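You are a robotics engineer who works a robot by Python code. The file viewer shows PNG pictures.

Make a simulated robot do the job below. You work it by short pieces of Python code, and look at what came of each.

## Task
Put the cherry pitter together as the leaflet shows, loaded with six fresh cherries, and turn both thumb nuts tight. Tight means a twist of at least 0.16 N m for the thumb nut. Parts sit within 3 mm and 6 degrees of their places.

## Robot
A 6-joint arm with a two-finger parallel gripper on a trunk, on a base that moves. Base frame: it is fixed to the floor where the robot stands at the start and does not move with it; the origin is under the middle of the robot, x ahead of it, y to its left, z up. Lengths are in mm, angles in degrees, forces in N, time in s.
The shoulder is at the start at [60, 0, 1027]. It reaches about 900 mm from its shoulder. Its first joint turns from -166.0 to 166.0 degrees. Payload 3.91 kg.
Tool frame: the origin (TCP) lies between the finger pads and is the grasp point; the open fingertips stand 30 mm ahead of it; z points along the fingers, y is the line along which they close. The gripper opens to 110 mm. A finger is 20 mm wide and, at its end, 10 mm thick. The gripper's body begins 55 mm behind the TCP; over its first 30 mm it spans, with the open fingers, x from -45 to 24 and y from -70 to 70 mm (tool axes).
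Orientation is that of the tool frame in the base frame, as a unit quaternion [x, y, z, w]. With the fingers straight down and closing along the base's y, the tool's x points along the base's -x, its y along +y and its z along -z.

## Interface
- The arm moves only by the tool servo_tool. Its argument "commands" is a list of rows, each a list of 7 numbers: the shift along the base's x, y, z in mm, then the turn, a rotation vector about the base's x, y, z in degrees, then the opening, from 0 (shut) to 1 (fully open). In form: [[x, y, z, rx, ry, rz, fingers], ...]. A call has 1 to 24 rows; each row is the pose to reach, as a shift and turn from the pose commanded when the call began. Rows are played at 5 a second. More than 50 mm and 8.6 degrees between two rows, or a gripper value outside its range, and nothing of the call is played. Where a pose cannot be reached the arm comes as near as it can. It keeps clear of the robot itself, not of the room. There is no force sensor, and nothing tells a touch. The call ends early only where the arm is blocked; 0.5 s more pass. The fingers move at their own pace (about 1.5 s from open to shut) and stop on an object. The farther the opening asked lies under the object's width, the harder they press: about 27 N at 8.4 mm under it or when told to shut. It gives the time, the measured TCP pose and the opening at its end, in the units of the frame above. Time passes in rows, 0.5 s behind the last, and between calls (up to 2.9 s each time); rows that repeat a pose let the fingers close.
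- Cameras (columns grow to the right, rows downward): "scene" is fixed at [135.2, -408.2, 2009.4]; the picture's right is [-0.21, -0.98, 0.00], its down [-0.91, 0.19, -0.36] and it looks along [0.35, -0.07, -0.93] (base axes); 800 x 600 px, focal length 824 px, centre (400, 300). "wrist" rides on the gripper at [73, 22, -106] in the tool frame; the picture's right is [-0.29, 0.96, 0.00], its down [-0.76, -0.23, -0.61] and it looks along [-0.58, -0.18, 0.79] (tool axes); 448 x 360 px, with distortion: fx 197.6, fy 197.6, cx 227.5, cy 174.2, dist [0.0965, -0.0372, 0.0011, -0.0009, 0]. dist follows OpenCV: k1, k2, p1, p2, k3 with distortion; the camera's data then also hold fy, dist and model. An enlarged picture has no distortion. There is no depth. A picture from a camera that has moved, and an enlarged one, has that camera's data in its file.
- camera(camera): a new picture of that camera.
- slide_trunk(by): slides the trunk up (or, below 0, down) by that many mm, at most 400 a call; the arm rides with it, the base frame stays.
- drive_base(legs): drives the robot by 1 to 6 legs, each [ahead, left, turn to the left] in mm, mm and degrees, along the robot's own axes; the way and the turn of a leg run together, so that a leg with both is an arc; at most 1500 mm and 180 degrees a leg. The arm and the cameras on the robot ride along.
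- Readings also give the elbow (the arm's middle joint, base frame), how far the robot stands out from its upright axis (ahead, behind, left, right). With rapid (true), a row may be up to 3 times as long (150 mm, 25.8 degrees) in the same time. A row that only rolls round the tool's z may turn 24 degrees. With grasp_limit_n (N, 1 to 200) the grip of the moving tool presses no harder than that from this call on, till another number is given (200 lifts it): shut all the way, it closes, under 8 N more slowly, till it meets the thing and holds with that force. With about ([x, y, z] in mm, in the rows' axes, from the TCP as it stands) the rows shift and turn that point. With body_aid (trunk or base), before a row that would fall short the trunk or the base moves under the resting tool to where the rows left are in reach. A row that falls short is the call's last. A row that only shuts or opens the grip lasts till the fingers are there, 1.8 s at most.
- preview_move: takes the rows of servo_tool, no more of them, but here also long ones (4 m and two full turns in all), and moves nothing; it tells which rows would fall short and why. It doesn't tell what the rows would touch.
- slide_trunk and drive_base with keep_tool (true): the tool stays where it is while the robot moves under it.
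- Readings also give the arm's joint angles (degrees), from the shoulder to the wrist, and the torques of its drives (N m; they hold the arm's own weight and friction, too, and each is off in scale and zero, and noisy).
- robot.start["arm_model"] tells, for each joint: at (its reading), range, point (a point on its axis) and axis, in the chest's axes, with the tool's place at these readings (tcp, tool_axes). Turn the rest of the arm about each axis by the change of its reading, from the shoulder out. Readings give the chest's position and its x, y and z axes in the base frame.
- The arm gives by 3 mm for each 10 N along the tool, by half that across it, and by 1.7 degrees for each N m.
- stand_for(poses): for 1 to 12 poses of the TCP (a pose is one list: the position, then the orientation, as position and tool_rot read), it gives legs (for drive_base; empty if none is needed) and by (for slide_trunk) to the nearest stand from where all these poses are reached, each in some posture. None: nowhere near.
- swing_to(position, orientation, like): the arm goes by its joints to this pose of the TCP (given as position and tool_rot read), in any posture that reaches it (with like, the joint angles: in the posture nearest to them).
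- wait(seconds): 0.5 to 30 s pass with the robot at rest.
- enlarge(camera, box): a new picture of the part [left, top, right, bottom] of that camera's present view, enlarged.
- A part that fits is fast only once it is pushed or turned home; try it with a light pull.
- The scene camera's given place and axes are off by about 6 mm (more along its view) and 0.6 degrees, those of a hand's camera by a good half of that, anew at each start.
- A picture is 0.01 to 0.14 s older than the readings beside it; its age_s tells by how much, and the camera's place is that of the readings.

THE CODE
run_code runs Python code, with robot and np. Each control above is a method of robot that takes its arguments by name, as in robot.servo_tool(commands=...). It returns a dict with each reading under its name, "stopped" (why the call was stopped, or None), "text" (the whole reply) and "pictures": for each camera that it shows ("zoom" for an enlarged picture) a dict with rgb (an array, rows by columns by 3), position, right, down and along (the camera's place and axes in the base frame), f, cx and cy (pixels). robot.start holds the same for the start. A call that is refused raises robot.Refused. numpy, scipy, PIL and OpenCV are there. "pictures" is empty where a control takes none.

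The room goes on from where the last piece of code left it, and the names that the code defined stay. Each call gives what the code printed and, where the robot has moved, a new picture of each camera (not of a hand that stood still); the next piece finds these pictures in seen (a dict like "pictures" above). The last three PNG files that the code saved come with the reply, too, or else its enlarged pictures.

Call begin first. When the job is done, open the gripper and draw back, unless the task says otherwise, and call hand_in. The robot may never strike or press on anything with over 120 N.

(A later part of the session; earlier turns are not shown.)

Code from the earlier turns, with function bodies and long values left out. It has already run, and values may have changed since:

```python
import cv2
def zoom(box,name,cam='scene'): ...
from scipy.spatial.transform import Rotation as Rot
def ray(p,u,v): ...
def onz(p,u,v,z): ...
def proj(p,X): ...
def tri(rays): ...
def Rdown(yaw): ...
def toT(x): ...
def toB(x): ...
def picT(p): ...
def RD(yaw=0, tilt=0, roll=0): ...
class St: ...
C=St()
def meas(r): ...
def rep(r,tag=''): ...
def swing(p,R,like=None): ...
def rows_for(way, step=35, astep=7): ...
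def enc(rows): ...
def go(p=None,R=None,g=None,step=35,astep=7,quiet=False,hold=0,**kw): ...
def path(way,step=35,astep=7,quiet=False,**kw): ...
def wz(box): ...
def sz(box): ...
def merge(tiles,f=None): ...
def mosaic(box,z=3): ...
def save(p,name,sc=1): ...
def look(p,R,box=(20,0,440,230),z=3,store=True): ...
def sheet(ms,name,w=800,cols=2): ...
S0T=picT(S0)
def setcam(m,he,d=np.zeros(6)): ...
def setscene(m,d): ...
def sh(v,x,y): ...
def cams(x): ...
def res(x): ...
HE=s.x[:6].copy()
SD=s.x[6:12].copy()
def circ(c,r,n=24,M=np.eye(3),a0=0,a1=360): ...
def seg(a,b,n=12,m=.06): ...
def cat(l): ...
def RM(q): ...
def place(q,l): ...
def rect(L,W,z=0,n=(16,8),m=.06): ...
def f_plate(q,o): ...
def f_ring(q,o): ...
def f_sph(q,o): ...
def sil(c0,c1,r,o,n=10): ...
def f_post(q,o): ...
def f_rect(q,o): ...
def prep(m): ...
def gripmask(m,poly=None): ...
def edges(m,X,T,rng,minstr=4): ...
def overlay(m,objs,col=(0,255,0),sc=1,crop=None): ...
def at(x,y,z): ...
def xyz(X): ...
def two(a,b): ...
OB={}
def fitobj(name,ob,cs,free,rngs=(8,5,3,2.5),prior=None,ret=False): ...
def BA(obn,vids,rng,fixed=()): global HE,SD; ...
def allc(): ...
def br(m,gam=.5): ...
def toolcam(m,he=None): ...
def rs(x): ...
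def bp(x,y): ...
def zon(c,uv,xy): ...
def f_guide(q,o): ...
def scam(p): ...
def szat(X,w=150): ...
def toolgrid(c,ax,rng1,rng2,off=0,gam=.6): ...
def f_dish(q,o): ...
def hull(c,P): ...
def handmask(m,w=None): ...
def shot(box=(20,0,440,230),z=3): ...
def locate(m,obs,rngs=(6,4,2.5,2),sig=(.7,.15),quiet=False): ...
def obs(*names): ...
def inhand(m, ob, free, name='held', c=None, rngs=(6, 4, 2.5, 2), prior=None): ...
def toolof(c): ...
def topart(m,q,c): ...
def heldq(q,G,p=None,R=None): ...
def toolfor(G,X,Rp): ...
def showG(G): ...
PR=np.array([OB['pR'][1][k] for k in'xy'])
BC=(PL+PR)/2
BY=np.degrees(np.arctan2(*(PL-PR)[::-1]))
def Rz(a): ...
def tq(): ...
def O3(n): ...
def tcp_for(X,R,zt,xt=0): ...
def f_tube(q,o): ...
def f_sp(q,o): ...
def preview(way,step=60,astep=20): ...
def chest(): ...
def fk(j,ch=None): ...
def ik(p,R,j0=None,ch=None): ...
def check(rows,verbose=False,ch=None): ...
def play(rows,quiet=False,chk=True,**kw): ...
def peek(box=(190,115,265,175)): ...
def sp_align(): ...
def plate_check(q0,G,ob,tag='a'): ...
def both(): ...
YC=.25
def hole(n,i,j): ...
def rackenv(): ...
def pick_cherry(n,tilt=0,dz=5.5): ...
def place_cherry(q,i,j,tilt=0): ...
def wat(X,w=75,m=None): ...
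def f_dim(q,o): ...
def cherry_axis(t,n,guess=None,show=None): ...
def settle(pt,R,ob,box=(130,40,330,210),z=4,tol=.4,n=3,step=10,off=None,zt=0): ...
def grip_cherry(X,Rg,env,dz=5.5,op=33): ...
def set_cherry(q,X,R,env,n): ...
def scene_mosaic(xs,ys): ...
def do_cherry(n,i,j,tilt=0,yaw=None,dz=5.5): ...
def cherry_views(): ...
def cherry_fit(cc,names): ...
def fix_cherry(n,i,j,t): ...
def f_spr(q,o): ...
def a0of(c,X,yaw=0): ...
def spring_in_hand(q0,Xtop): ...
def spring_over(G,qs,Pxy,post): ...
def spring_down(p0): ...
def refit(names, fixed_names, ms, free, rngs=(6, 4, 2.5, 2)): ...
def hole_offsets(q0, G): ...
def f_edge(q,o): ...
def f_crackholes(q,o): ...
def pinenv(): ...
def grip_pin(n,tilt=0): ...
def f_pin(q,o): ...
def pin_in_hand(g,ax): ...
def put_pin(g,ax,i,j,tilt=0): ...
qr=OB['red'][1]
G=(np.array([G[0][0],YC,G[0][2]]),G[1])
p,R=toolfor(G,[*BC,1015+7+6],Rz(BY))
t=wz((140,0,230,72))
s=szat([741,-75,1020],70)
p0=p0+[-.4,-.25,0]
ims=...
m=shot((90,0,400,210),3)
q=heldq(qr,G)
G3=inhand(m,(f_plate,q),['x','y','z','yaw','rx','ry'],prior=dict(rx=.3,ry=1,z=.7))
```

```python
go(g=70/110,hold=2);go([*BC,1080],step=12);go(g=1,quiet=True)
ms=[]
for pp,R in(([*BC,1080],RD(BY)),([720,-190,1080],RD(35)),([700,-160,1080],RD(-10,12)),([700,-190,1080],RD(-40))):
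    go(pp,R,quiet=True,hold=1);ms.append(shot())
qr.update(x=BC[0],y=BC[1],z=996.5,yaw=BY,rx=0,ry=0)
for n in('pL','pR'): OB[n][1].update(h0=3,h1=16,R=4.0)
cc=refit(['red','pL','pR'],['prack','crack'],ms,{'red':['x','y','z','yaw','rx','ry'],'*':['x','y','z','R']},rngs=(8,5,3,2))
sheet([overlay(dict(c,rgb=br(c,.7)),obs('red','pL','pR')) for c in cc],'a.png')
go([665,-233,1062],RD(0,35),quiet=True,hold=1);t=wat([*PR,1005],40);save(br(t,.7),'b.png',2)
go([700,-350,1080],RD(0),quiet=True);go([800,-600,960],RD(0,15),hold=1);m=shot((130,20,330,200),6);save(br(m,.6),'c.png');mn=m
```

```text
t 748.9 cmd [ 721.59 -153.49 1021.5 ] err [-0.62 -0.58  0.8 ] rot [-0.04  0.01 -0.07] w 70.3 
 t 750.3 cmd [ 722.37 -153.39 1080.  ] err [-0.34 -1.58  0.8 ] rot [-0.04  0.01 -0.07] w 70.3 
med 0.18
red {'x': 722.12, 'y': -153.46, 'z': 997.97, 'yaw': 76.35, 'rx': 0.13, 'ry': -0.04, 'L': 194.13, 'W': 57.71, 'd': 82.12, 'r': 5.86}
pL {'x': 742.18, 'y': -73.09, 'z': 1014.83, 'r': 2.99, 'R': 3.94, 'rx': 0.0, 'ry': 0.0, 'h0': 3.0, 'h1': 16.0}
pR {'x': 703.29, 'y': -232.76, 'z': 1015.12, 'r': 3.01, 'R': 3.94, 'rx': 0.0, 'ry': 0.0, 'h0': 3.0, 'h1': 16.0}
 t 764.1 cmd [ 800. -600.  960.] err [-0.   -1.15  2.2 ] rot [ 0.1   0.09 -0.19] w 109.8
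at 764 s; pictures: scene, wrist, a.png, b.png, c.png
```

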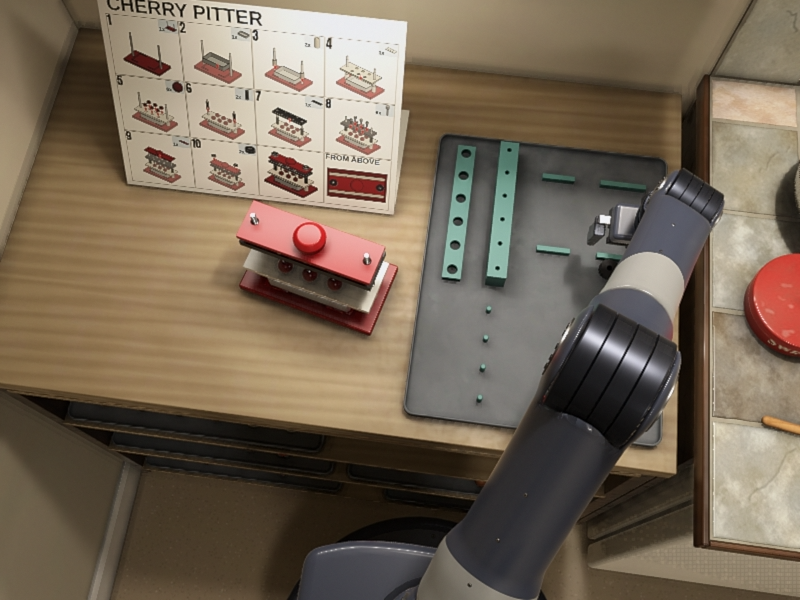

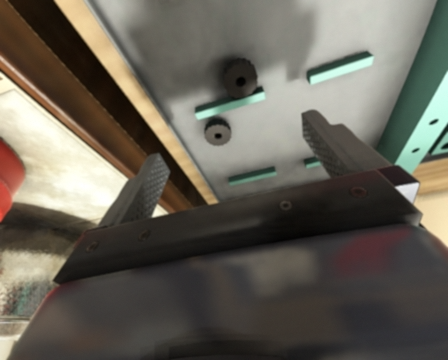

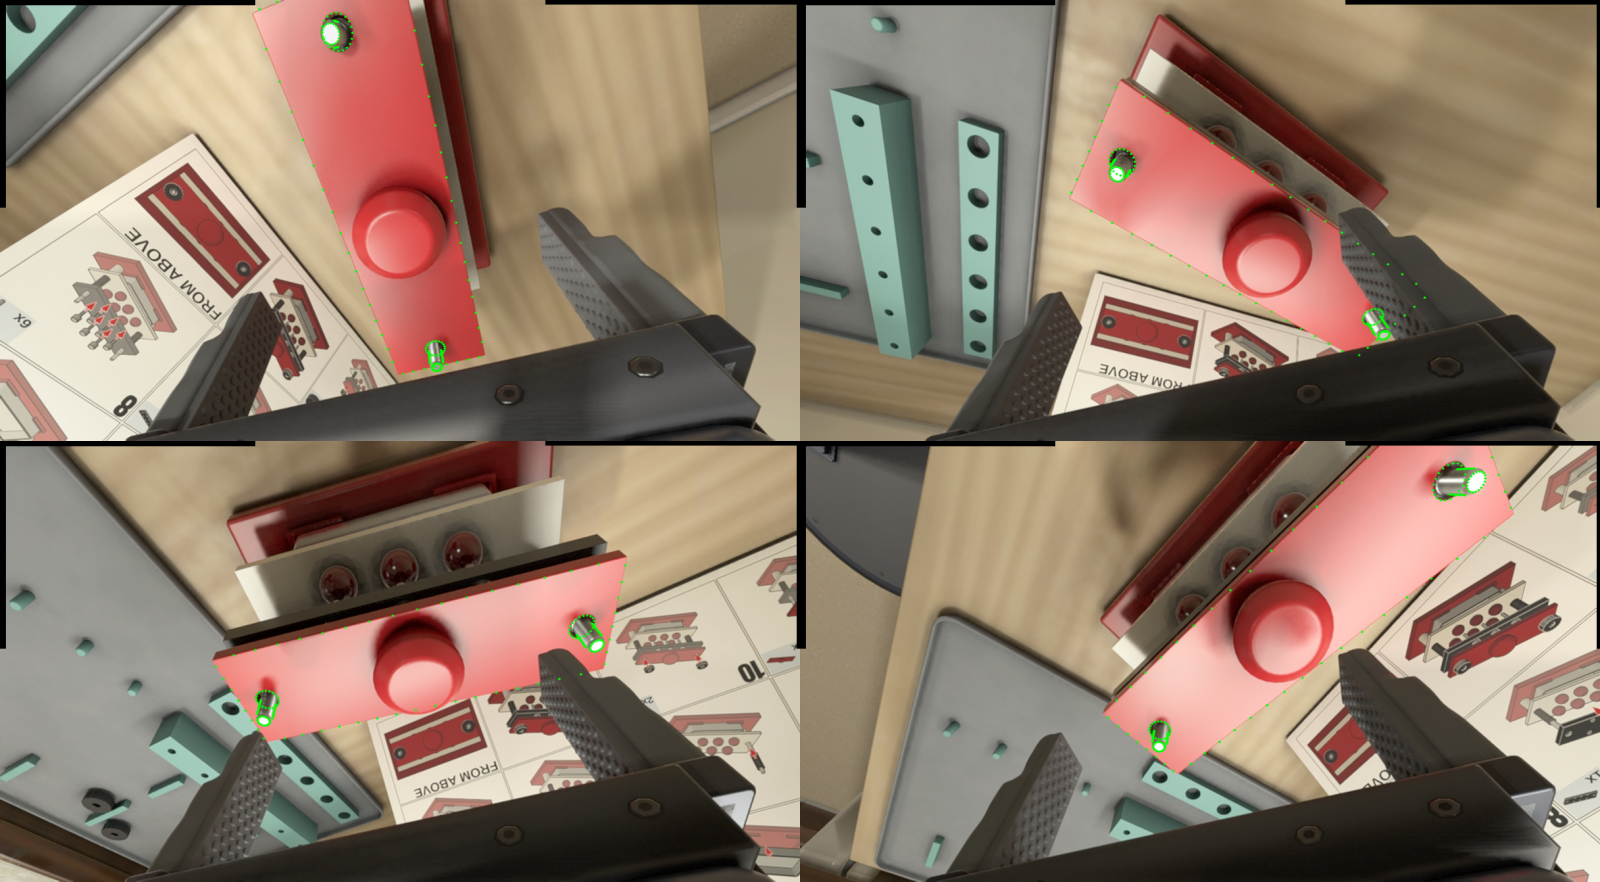

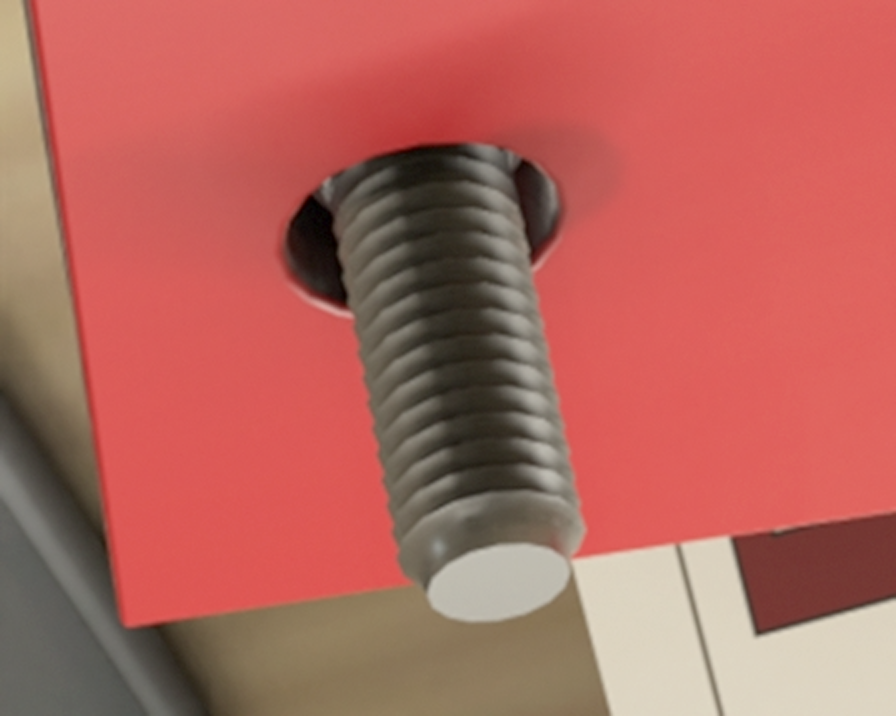

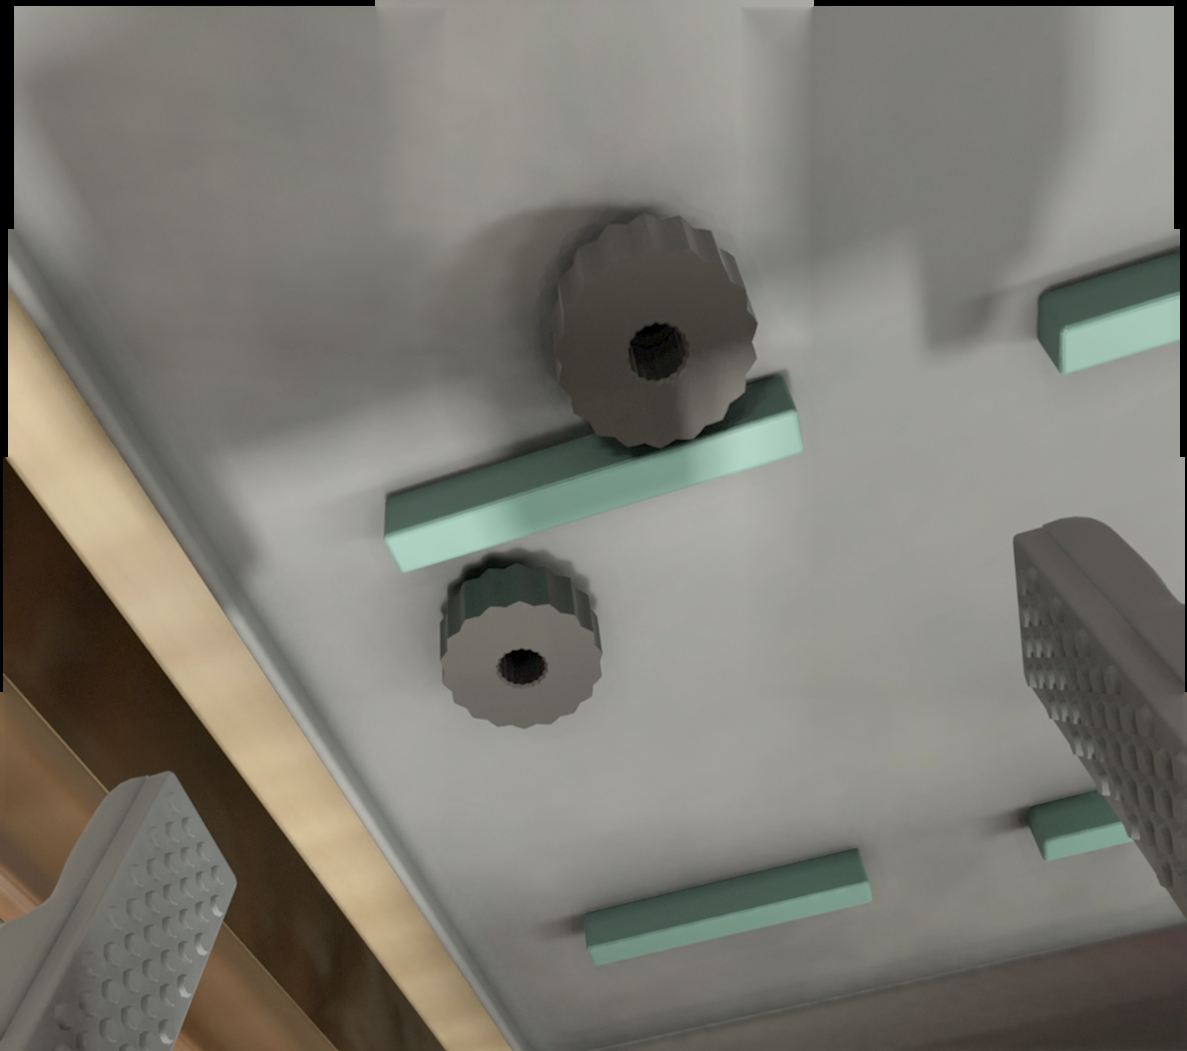

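```python
c=locate(mn,obs('n1','n2'))
def f_nut(q,o):
    a=np.radians(q['ph']+np.arange(18)*20.);l=[circ([0,0,0],q['r'],24)]
    V=lambda t,r:np.array([r*np.cos(t),r*np.sin(t),0])
    for t in a:
        for s in(-1,1): l.append(seg(V(t,q['R']),V(t+s*np.radians(10),q['R']-q['dr']),2,.3))
    return place(q,l)
def nut_phase(c,q):
    best=None
    for ph in np.arange(0,20,1.):
        X,T=f_nut(dict(q,ph=ph),None);i,e,n=edges(c,X[24:],T[24:],4)
        sc=np.sum(np.exp(-(((proj(c,X[24:][i])-e)*n).sum(1)/1.2)**2))
        if best is None or sc>best[0]: best=(sc,ph)
    q['ph']=best[1]
for n in('n1','n2'):
    q=dict(xyz(O3(n)),r=4.35,R=15,dr=.8,ph=0,rx=0,ry=0,yaw=0);nut_phase(c,q);fitobj(n,(f_nut,q),[c],['x','y','R','dr','ph','r'],rngs=(5,3,2));OB[n]=(f_nut,q)
save(overlay(dict(c,rgb=br(c,.6)),obs('n1','n2'))[180:780,380:860],'a.png',1.5)
```

```text
locate [ 0.35 -0.67  0.32 -0.05 -0.04  0.02] n 36 med 0.44 in 0.78
n1 {'x': 839.78, 'y': -617.36, 'z': 878.61, 'r': 3.93, 'R': 15.03, 'dr': 0.97, 'ph': 3.26, 'rx': 0.0, 'ry': 0.0, 'yaw': 0.0} n 89 med 0.1 in 0.98
n2 {'x': 790.89, 'y': -580.3, 'z': 878.15, 'r': 4.0, 'R': 15.0, 'dr': 0.99, 'ph': 8.91, 'rx': 0.0, 'ry': 0.0, 'yaw': 0.0} n 68 med 0.16 in 0.96
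at 764 s; pictures: a.png
```

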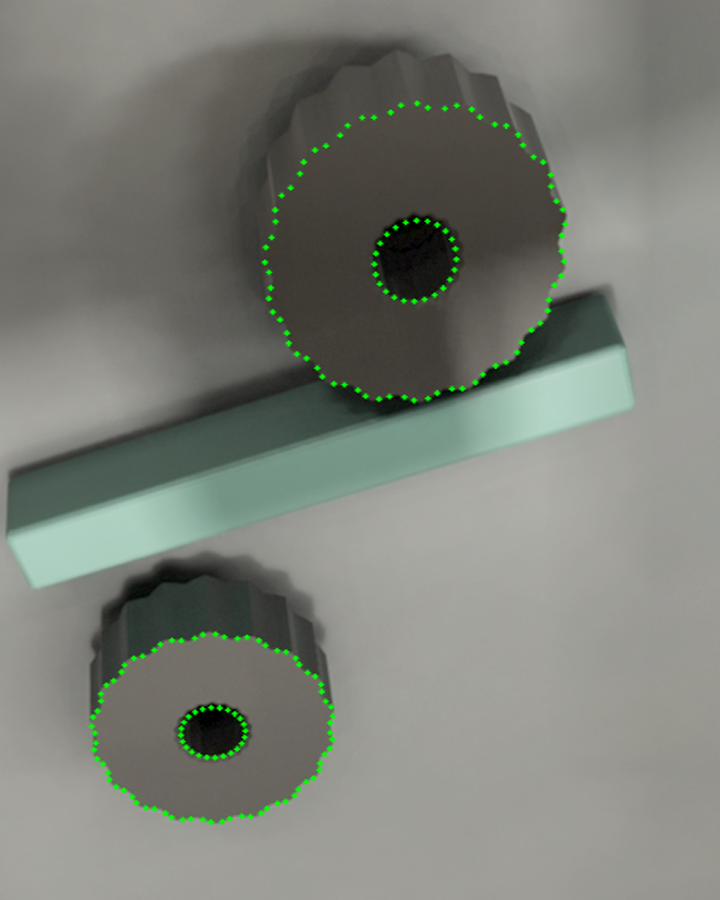

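```python
XC=-.35;AX=np.array([XC,YC,0.])
def pick_nut(n):
    X=O3(n);Rg=RD(0);p=X-Rg.apply([XC,YC,30-10.5])
    go(p+[0,0,45],Rg,g=42/110,step=25,quiet=True);go(p+[0,0,16],step=8,quiet=True,hold=2)
    env=obs(*NUTleft)
    m=shot((150,40,310,200),5);c=locate(m,env)
    m,c=settle(p,Rg,env,box=(150,40,310,200),z=5,off=m['dv'][:3]*.7,zt=20,n=4,tol=.3,step=5)
    go(g=0,grasp_limit_n=15,hold=2);NUTleft.remove(n)
    go(C.p+[0,0,20],step=4,quiet=True);go(C.p+[0,0,40],step=15);assert 27<C.w<31
def nut_in_hand(guess=(XC,YC,19.5),free=('x','y','z')):
    m=shot((190,115,265,175),6);tc=toolcam(m)
    q=dict(OB['n1'][1],x=guess[0],y=guess[1],z=guess[2],r=4.0,R=15.0,dr=.98,rx=180)
    fitobj(None,(f_ring,q),[tc],['x','y'],rngs=(14,8));nut_phase(tc,q)
    fitobj(None,(f_nut,q),[tc],['x','y','ph'],rngs=(6,4));s=fitobj(None,(f_nut,q),[tc],list(free)+['ph'],rngs=(3,2))
    print('nut in hand',np.array([q[k] for k in'xyz']),'ph',round(q['ph']%20,1),'n',len(s.fun),'med',np.median(abs(s.fun)).round(2))
    return q,overlay(dict(tc,rgb=br(tc,.6)),[(f_nut,q)])
NUTleft=['n1','n2']
pick_nut('n2');qn,im=nut_in_hand();save(im,'a.png',2)
```

```text
locate [ 1.4  -0.8  -0.49 -0.07 -0.06  0.  ] n 111 med 0.24 in 0.96
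settle 0 err [-0.52  0.48  0.34] rot [-0.01 -0.    0.  ] reading [-0.6   0.68  0.25]
settle 1 err [-0.08 -0.76  0.18] rot [-0.05 -0.03 -0.01] reading [-1.16 -0.15 -0.75]
settle 2 err [ 0.3  -0.48 -0.07] rot [-0.05 -0.03 -0.01] reading [-1.04  0.74  1.35]
settle 3 err [-0.44  1.16  0.33] rot [ 0.01 -0.01 -0.  ] reading [-1.04  0.74  1.25]
 t 770.4 cmd [ 789.8  -579.37  897.65] err [-0.59 -0.54  1.25] rot [-0.02  0.11 -0.14] w 28.8 
 t 772.9 cmd [ 789.8  -579.37  957.65] err [-1.12  1.29 -0.95] rot [-0.02  0.11 -0.14] w 28.8 
nut in hand [-0.05  0.38 19.26] ph 9.6 n 62 med 0.06
at 773 s; pictures: scene, wrist, a.png
```

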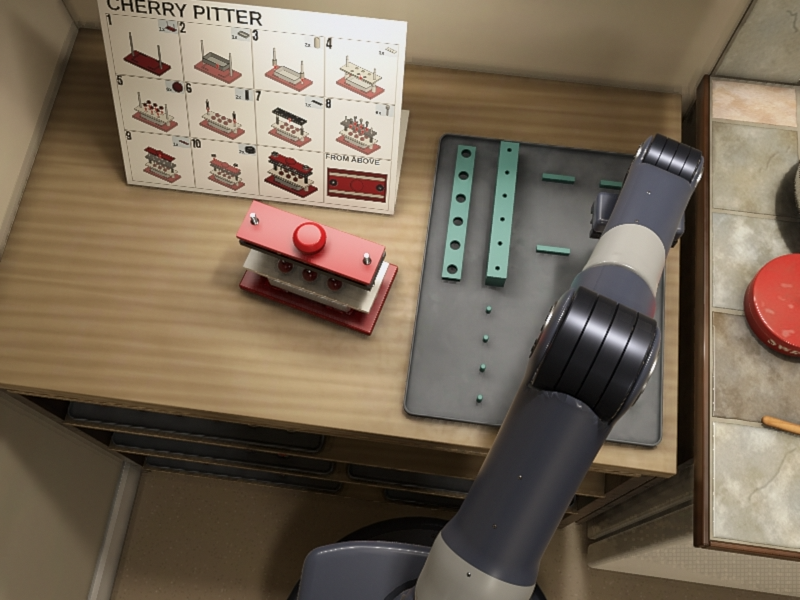

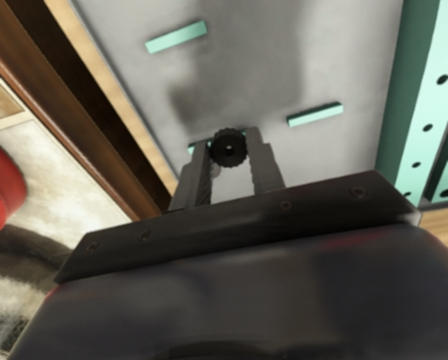

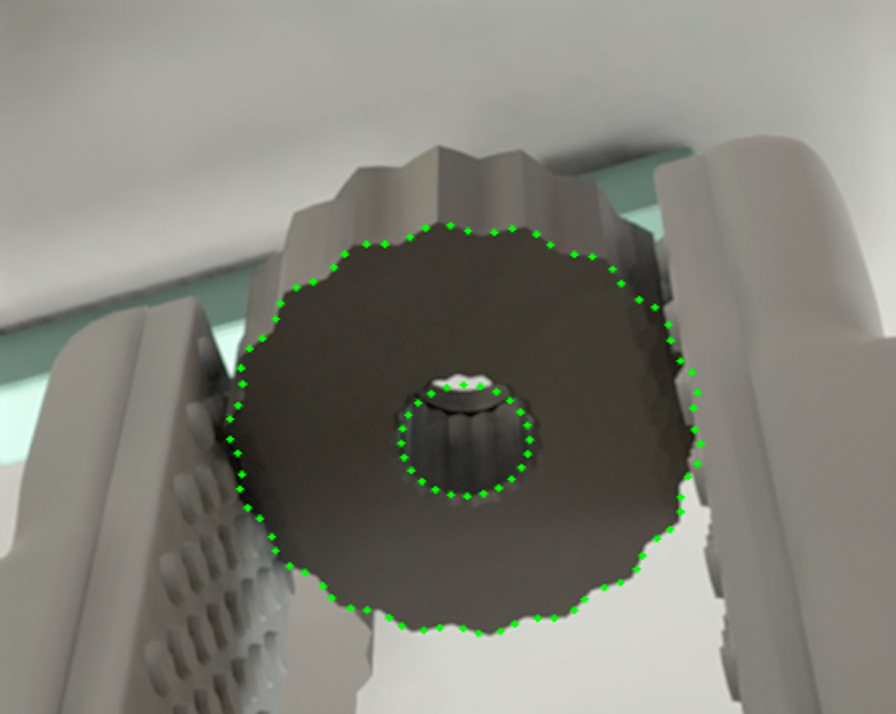

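```python
go([700,-450,1100],quiet=True);go([680,-400,1150],quiet=True)
zc=np.array([0,1.,0]);Xt=np.array([680,-330,1200.]);vd=setscene(S0T,SD)['position']-(Xt+[0,30,0]);vd/=np.linalg.norm(vd)
zc=zc-vd*(zc@vd);zc/=np.linalg.norm(zc);zc=zc*np.cos(.25)+vd*np.sin(.25);yc=vd-zc*(vd@zc);yc/=np.linalg.norm(yc)
R2=Rot.from_matrix(np.stack([np.cross(yc,zc),yc,zc],1))
go(Xt,R2,hold=1);c=szat(C.p+C.R.apply([0,0,30]),70);ims=[br(c,.6)]
go(Xt,R2*Rot.from_euler('z',70,degrees=True),hold=1);c=szat(C.p+C.R.apply([0,0,30]),70);ims.append(br(c,.6))
sheet(ims,'a.png')
go(Xt,R2,quiet=True);go([680,-380,1150],RD(0),quiet=True)
```

```text
UNREACHABLE [ 680.   -334.38 1196.88] [ 18.42  40.9   81.31  83.83 115.14 -58.15] 1.4691276563951558e-13
Traceback (most recent call last):
  File "code79", line 6, in <module>
    go(Xt,R2,hold=1);c=szat(C.p+C.R.apply([0,0,30]),70);ims=[br(c,.6)]
    ~~^^^^^^^^^^^^^^
  File "code11", line 31, in go
    return play(rows,quiet,**kw)
  File "code29", line 27, in play
    if chk and not check(rows[::2]+rows[-1:]): raise RuntimeError('unreachable')
                                               ^^^^^^^^^^^^^^^^^^^^^^^^^^^^^^^^^
RuntimeError: unreachable
at 776 s; pictures: scene, wrist
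```

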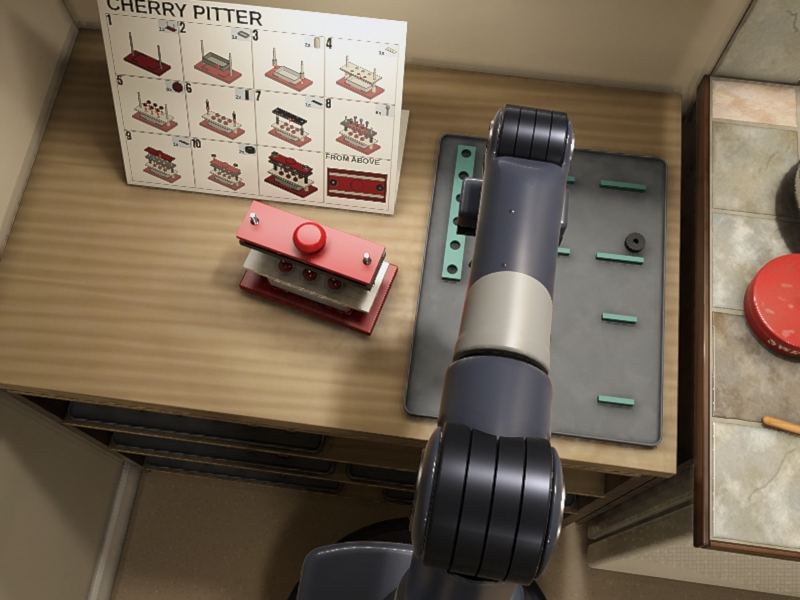

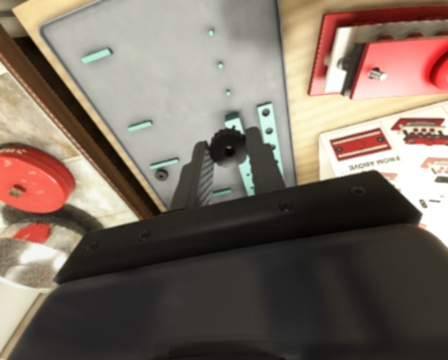

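```python
Xt=np.array([680,-260,1200.]);vd=setscene(S0T,SD)['position']-(Xt+[0,30,0]);vd/=np.linalg.norm(vd)
zc=np.array([.3,1.,0]);zc=zc-vd*(zc@vd);zc/=np.linalg.norm(zc);zc=zc*np.cos(.12)+vd*np.sin(.12);yc=vd-zc*(vd@zc);yc/=np.linalg.norm(yc)
R2=Rot.from_matrix(np.stack([np.cross(yc,zc),yc,zc],1))
go(Xt,R2,hold=1)
go(Xt,R2*Rot.from_euler('z',90,degrees=True),hold=1);c=szat(C.p+C.R.apply([0,0,30]),70);save(br(c,.6),'a.png',1.3);print(c['f']/np.linalg.norm(c['position']-Xt)*1.3)
go(Xt,R2,quiet=True);go([680,-380,1150],RD(0),quiet=True)
```

```text
t 780.1 cmd [ 680. -260. 1200.] err [ 1.44 -0.7   0.1 ] rot [-0.24 -0.12 -0.17] w 28.8 
 t 783.0 cmd [ 680. -260. 1200.] err [-0.02 -0.15  0.6 ] rot [-0.13  0.01 -0.01] w 28.8 
13.528681356477875
at 790 s; pictures: scene, wrist, a.png
```

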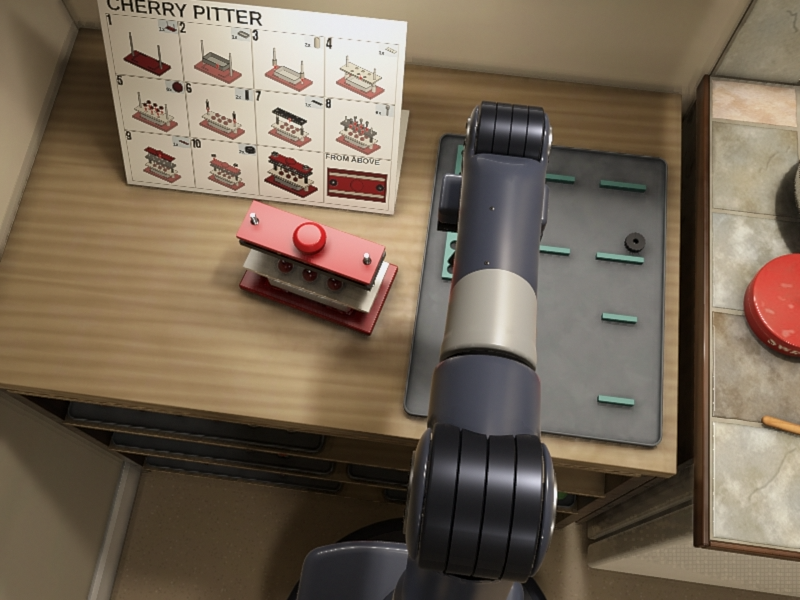

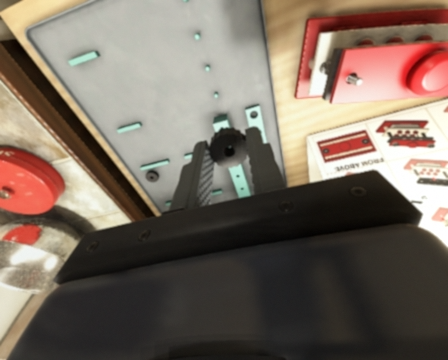

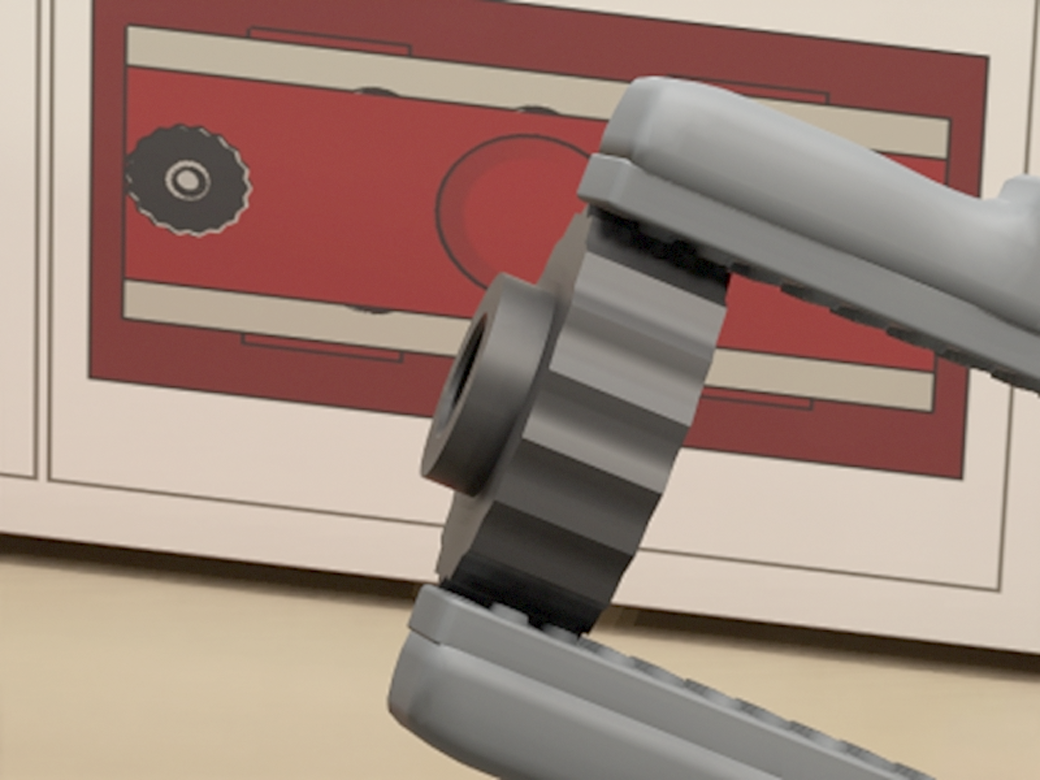

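```python
def yawnow(): return C.yaw
def roll(yaw,dz=0,xy=None,step=8,g=None,**kw):
    # turn about the vertical from C.yaw to yaw (unwrapped), feeding z by dz
    n=max(1,int(np.ceil(abs(yaw-C.yaw)/step)));p0=C.p.copy();p1=p0+[0,0,dz]
    if xy is not None: p1[:2]=xy
    rows=[(p0+(p1-p0)*i/n,RD(C.yaw+(yaw-C.yaw)*i/n),C.g if g is None else g) for i in range(1,n+1)]
    r=play(rows,quiet=True,**kw);C.yaw=yaw;return r
def axis_off(post,show=None,box=(90,10,370,200)):
    m=shot(box,3);c=locate(m,obs('red'),quiet=True,rngs=(8,5,3,2));pa,Ra=toolof(c);a=pa+Ra.apply(AX+[0,0,33])
    e=a-O3(post);C.lastc=c
    if show is not None: show.append(overlay(dict(c,rgb=br(c,.7)),obs('red')))
    return e
def t7(n=1):
    v=[C.r['joint torques'][6]]
    for i in range(n-1): r=robot.wait(seconds=.5);meas(r);v.append(r['joint torques'][6])
    return np.array(v)
go([*O3('pR')[:2],1085],RD(0));C.yaw=0
go([*O3('pR')[:2],1015+34.3+4],step=6,hold=2)
ims=[];E=[]
for y in(-90,0,90,180):
    roll(y,step=24);e=axis_off('pR',ims);E.append(e);print(y,e,'J7',C.r['joint angles'][6],t7(3))
print(np.mean(E,0));sheet(ims,'a.png')
```

```text
t 791.1 cmd [ 703.29 -232.76 1085.  ] err [-0.89  0.65 -0.8 ] rot [ 0.15 -0.21 -0.03] w 28.8 
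 t 792.9 cmd [ 703.29 -232.76 1053.3 ] err [-0.1   1.13 -1.7 ] rot [ 0.15 -0.21 -0.03] w 28.8 
-90 [ 0.17 -0.31  4.97] J7 107.8 [-0.05 -0.1  -0.05]
0 [0.53 0.46 5.68] J7 17.6 [-0.09 -0.03 -0.05]
90 [0.18 0.91 5.42] J7 -72.4 [-0.07  0.   -0.08]
180 [0.59 0.42 5.08] J7 -162.4 [-0.1  -0.04 -0.06]
[0.37 0.37 5.29]
at 802 s; pictures: scene, wrist, a.png
```

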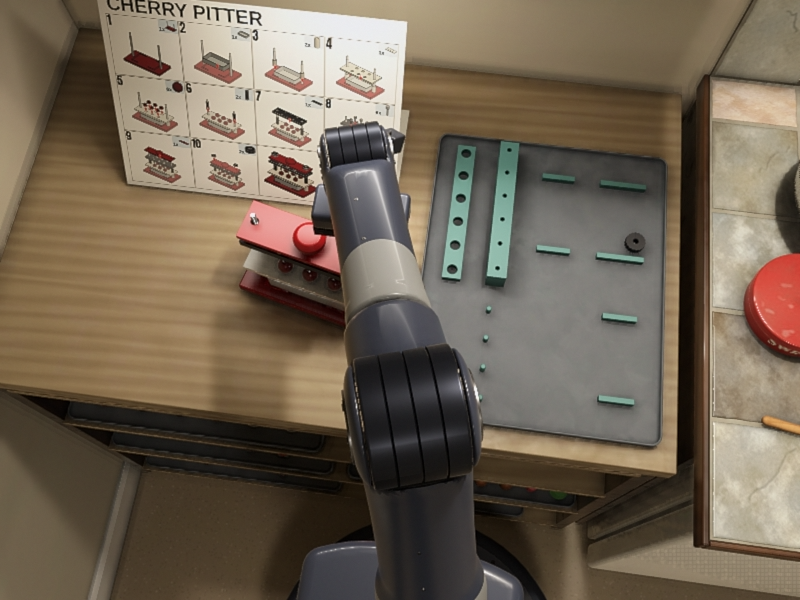

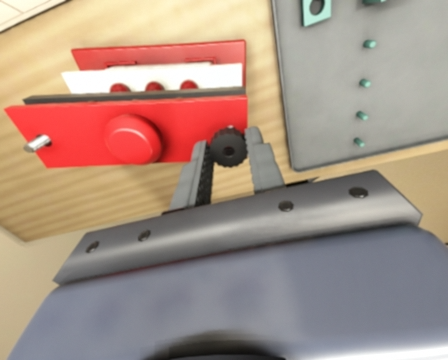

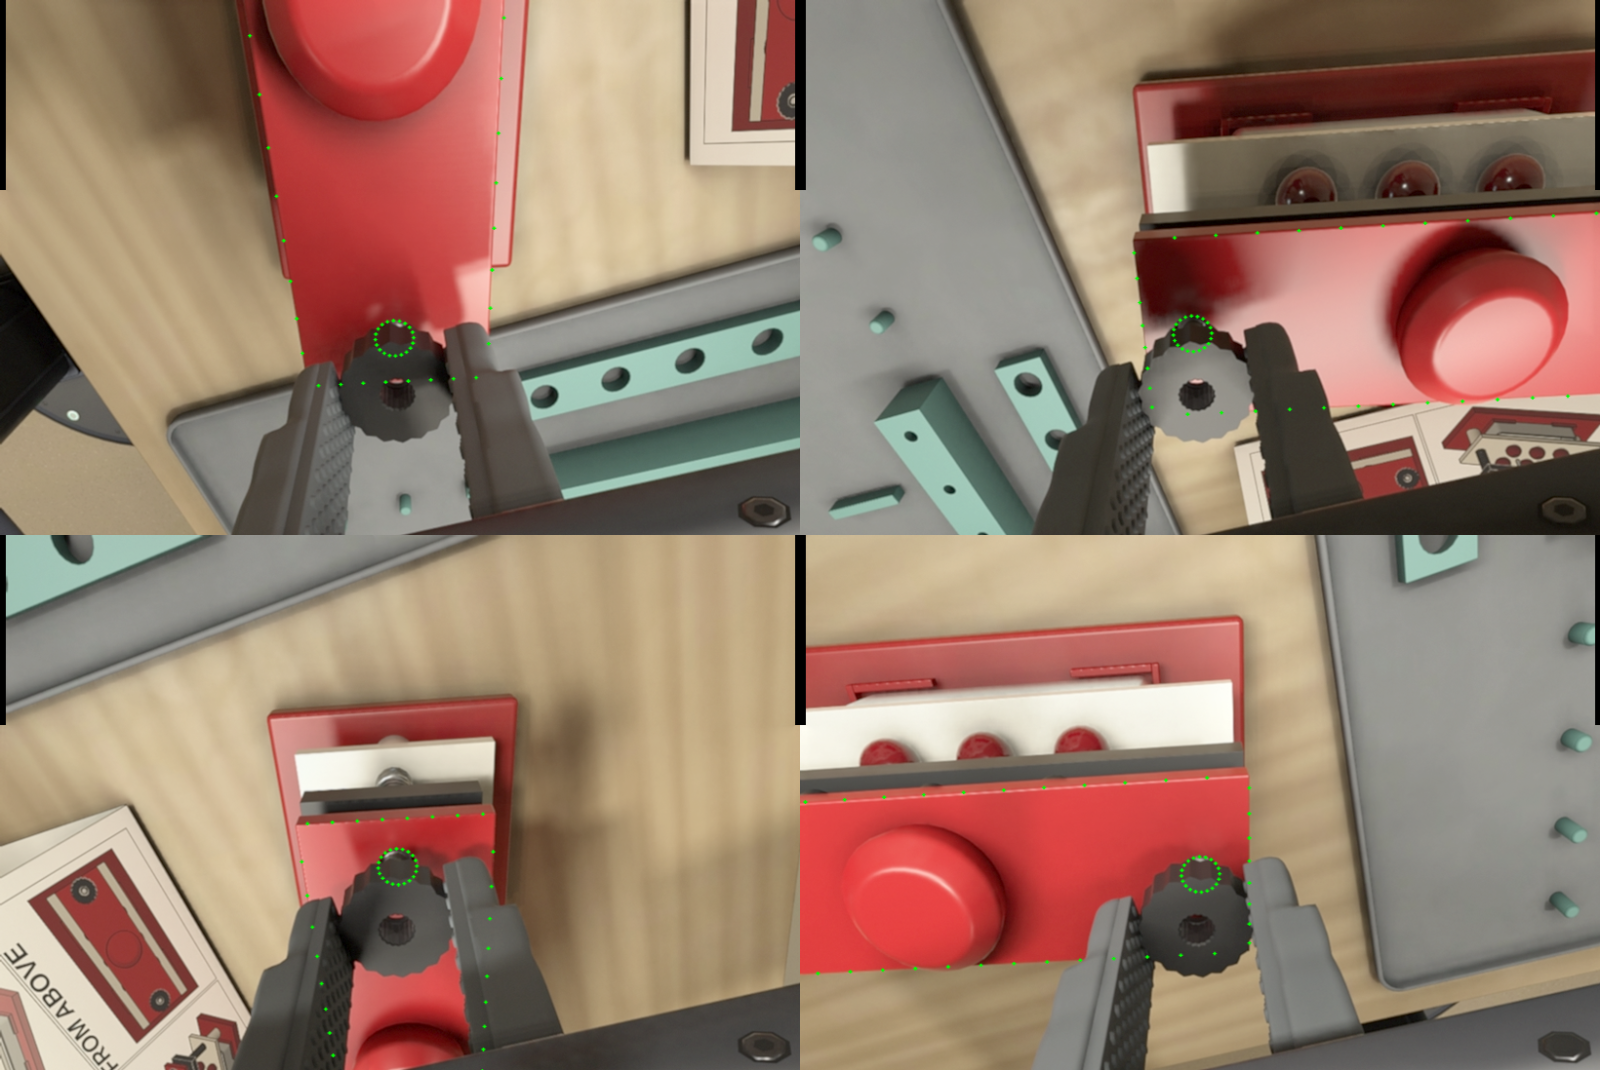

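```python
pc=C.p+[-.37,-.37,0];ims=[]
for dz in(2,4,5,6):
    go(pc-[0,0,dz],step=1.5,quiet=True,hold=1)
    e=axis_off('pR');print(dz,'axis',e,'reading',C.mp-C.p,C.r['joint torques'])
qn2,im=nut_in_hand();save(im,'a.png',1.5)
```

```text
2 axis [ 0.2  -0.41  3.23] reading [ 0.17 -0.34  0.9 ] [0.52, -15.36, 0.84, -6.33, 0.06, -0.1, -0.12]
4 axis [-0.11 -0.75  1.21] reading [0.5  0.84 1.1 ] [0.16, -15.63, 1.0, -6.34, 0.03, -0.05, -0.08]
5 axis [-0.11 -0.58  0.38] reading [-1.67 -0.55  1.1 ] [0.16, -15.31, 1.14, -6.51, -0.01, -0.04, -0.06]
6 axis [-0.05  0.25 -0.54] reading [-0.76  0.51  1.2 ] [0.24, -14.95, 0.85, -6.26, -0.02, -0.16, -0.05]
nut in hand [ 1.07  0.46 18.67] ph 4.6 n 33 med 0.48
at 805 s; pictures: scene, wrist, a.png
```

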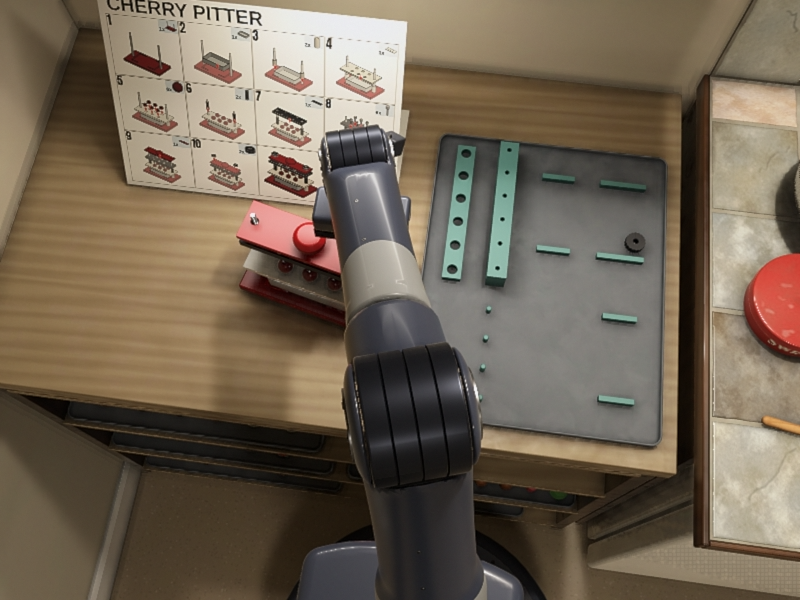

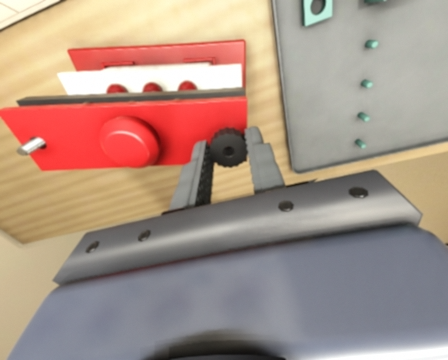

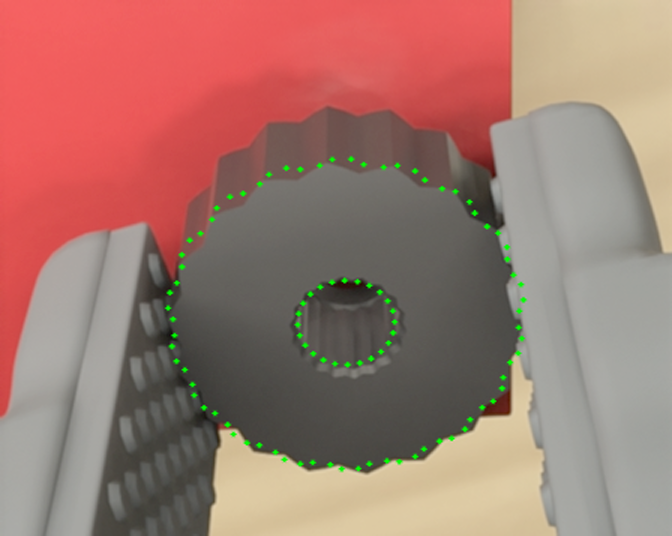

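```python
def nut_in_hand(q0,free=('x','y','z'),phase=False,quiet=False):
    m=shot((190,115,265,175),6);tc=toolcam(m);q=dict(q0)
    if phase: nut_phase(tc,q)
    fitobj(None,(f_nut,q),[tc],['x','y','ph'],rngs=(6,4));s=fitobj(None,(f_nut,q),[tc],list(free)+['ph'],rngs=(3,2))
    if not quiet: print('nut in hand',np.array([q[k] for k in'xyz']),'ph',round(q['ph']%20,1),'n',len(s.fun),'med',np.median(abs(s.fun)).round(2))
    return q,overlay(dict(tc,rgb=br(tc,.6)),[(f_nut,q)])
for dz in(7,8):
    go(pc-[0,0,dz],step=1.5,quiet=True,hold=1)
    e=axis_off('pR');print(dz,'axis',e,'reading',C.mp-C.p,C.r['joint torques'])
    qn2,im=nut_in_hand(qn)
save(im,'a.png',1.5)
```

```text
7 axis [-0.03 -0.16 -1.84] reading [-0.55 -1.01 -1.2 ] [0.08, -15.37, 0.84, -6.63, -0.02, -0.14, -0.09]
nut in hand [ 0.24  0.4  19.29] ph 9.8 n 63 med 0.1
8 axis [-0.18 -0.13 -2.65] reading [-0.55  0.79  0.3 ] [-0.27, -15.26, 1.05, -6.54, -0.04, -0.07, -0.06]
nut in hand [ 0.24  0.4  19.29] ph 9.8 n 63 med 0.11
at 806 s; pictures: scene, wrist, a.png
```

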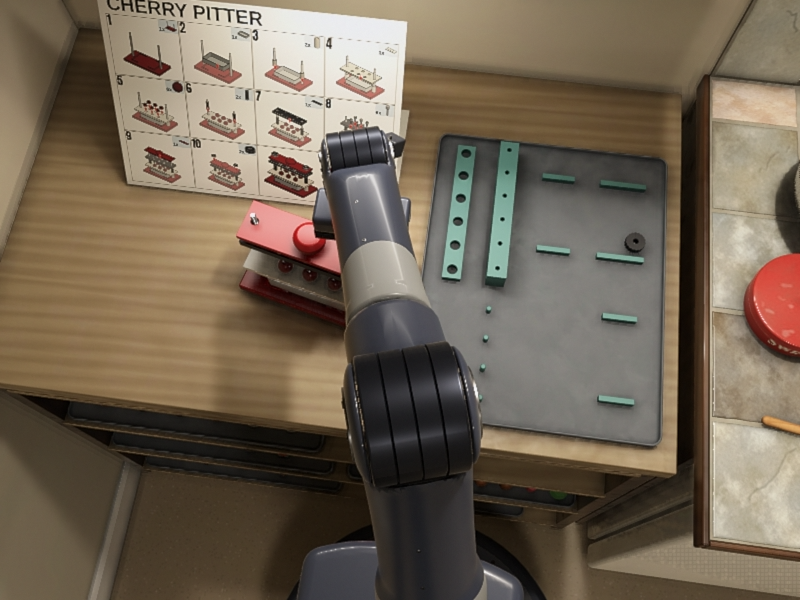

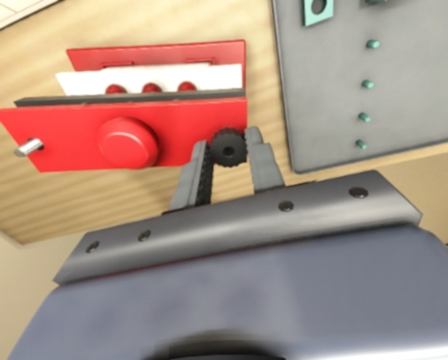

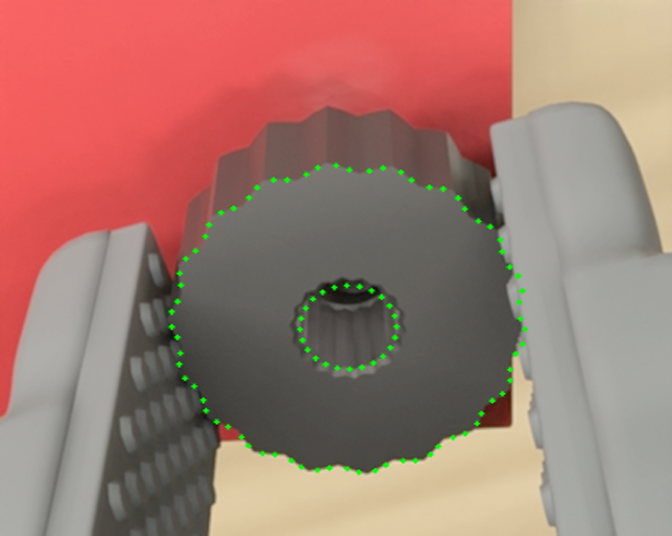

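```python
for dz in range(9,22):
    go(pc-[0,0,dz],step=1.5,quiet=True,hold=1)
    e=axis_off('pR');lag=e[2]-(5.3-dz);print(dz,'axis',e,'lag',round(lag,2),'reading',C.mp-C.p,C.r['joint torques'])
    if lag>.9 or C.r['joint torques'][1]>-13.8: break
qn2,im=nut_in_hand(qn);save(im,'a.png',1.5)
```

```text
9 axis [-0.46  0.04 -3.58] lag 0.12 reading [-0.91  0.03  1.6 ] [0.44, -15.4, 0.88, -6.35, 0.06, -0.09, -0.13]
10 axis [-0.55 -0.07 -4.49] lag 0.21 reading [-1.6  -1.05  0.8 ] [0.46, -15.39, 0.91, -6.26, 0.01, -0.14, -0.11]
11 axis [-0.04  0.04 -5.8 ] lag -0.1 reading [-1.04  0.09 -0.6 ] [0.46, -15.86, 0.88, -6.38, 0.05, -0.14, -0.1]
12 axis [-0.21  0.33 -6.82] lag -0.12 reading [0.16 0.3  0.1 ] [-0.25, -15.62, 1.0, -7.14, 0.06, -0.31, -0.01]
13 axis [ 0.04  0.09 -7.7 ] lag -0.0 reading [-0.11 -0.75  0.  ] [0.32, -15.62, 0.9, -6.47, -0.02, -0.07, -0.09]
14 axis [-0.26  0.01 -8.62] lag 0.08 reading [-0.96  1.07  1.  ] [-0.72, -15.25, 0.82, -6.48, 0.17, -0.25, -0.06]
15 axis [-0.2  -0.3  -9.69] lag 0.01 reading [ 0.38 -0.05  0.7 ] [-0.41, -16.21, 0.81, -6.98, 0.37, -0.7, -0.12]
16 axis [ -0.46  -0.34 -10.57] lag 0.13 reading [ 0.51 -0.11  1.7 ] [-0.61, -15.25, 0.89, -6.81, 0.39, -0.71, -0.16]
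17 axis [ -0.72  -0.34 -11.67] lag 0.03 reading [ 0.42 -0.14  2.7 ] [-0.77, -14.23, 0.9, -6.43, 0.26, -0.7, -0.05]
18 axis [ -1.03  -0.32 -12.68] lag 0.02 reading [ 0.42 -0.14  3.7 ] [-0.86, -13.34, 0.81, -5.77, 0.15, -0.73, -0.08]
nut in hand [ 0.2   0.44 19.37] ph 10.2 n 63 med 0.13
at 811 s; pictures: scene, wrist, a.png
```

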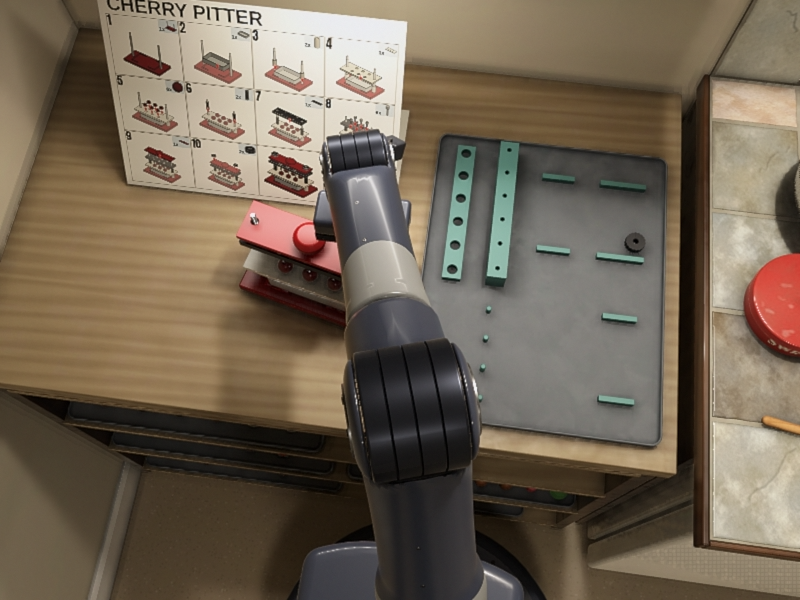

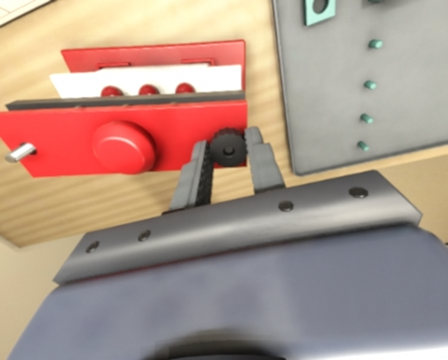

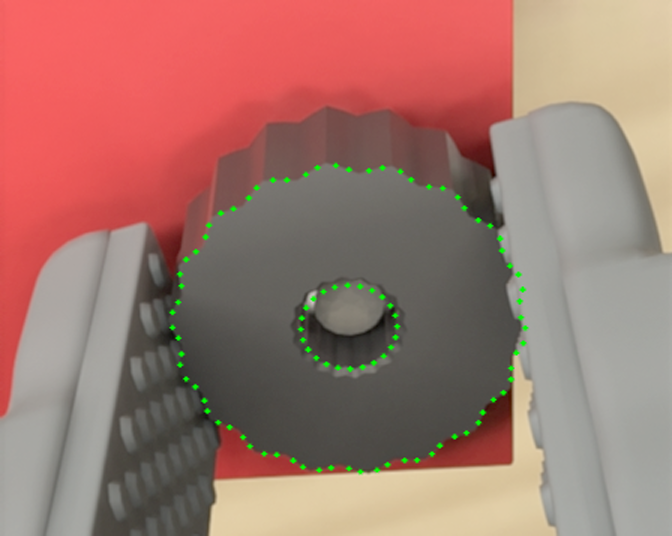

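```python
def nut_depth(q0,phase=False,guess=4.):
    m=shot((195,120,262,174),6);tc=toolcam(m);q=dict(q0)
    if phase: nut_phase(tc,q)
    fitobj(None,(f_nut,q),[tc],['x','y','ph'],rngs=(6,4));s=fitobj(None,(f_nut,q),[tc],['x','y','z','ph'],rngs=(3,2))
    best=None
    for d in np.arange(-4,6.1,.1):
        X,T=circ([q['x'],q['y'],q['z']+d],3.0,24,np.eye(3),100,260) if False else circ([q['x'],q['y'],q['z']+d],3.0,24)
        uv=proj(tc,X).astype(np.float32);cen=proj(tc,[q['x'],q['y'],q['z']+d]);n=uv-cen;n/=np.linalg.norm(n,axis=1,keepdims=True)
        G_=tc['g'].mean(2);f=lambda P:cv2.remap(G_,P[None,:,0].astype(np.float32),P[None,:,1].astype(np.float32),cv2.INTER_LINEAR)[0]
        sc=np.mean(np.minimum(abs(f(uv-1.5*n)-f(uv+1.5*n)),40))
        if best is None or sc>best[0]: best=(sc,d)
    d=best[1]
    return q,d,overlay(dict(tc,rgb=br(tc,.6)),[(f_nut,q),(f_ring,dict(x=q['x'],y=q['y'],z=q['z']+d,r=3.0))])
def status(tag=''):
    global qn
    qn,d,im=nut_depth(qn)
    print(tag,'yaw',C.yaw,'cmd z',round(C.p[2],2),'read',C.mp-C.p,'tq',C.r['joint torques'],'nut',np.array([qn[k] for k in'xyz']),'ph',round(qn['ph']%20,1),'tip depth',round(d,1),'w',C.w)
    return im
go(pc-[0,0,16.2],step=1.5,quiet=True,hold=1);ims=[status()]
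for y in(70,-40,-150):
    roll(y,dz=-1.25*110/360);ims.append(status())
sheet(ims,'a.png',w=400,cols=4)
```

```text
yaw 180 cmd z 1037.1 read [ 0.42 -0.14  1.9 ] tq [-1.2, -14.84, 0.83, -5.97, 0.4, -0.09, -0.1] nut [ 0.18  0.44 19.4 ] ph 10.2 tip depth 3.7 w 28.8
 yaw 70 cmd z 1036.72 read [-1.11  0.6   2.38] tq [0.19, -13.59, 1.11, -5.23, 0.0, 0.09, -0.06] nut [ 0.36  0.44 19.13] ph 10.6 tip depth 3.3 w 28.8
 yaw -40 cmd z 1036.34 read [ 0.99 -0.26  1.46] tq [-1.43, -13.75, 0.73, -5.47, 0.36, 0.05, -0.07] nut [ 0.4   0.42 19.09] ph 11.0 tip depth 2.7 w 28.7
 yaw -150 cmd z 1035.95 read [ 0.3  -1.03  1.75] tq [-1.01, -13.67, 0.83, -5.32, 0.45, -0.01, -0.05] nut [ 0.1   0.38 19.54] ph 11.6 tip depth 2.5 w 28.2
at 821 s; pictures: scene, wrist, a.png
```

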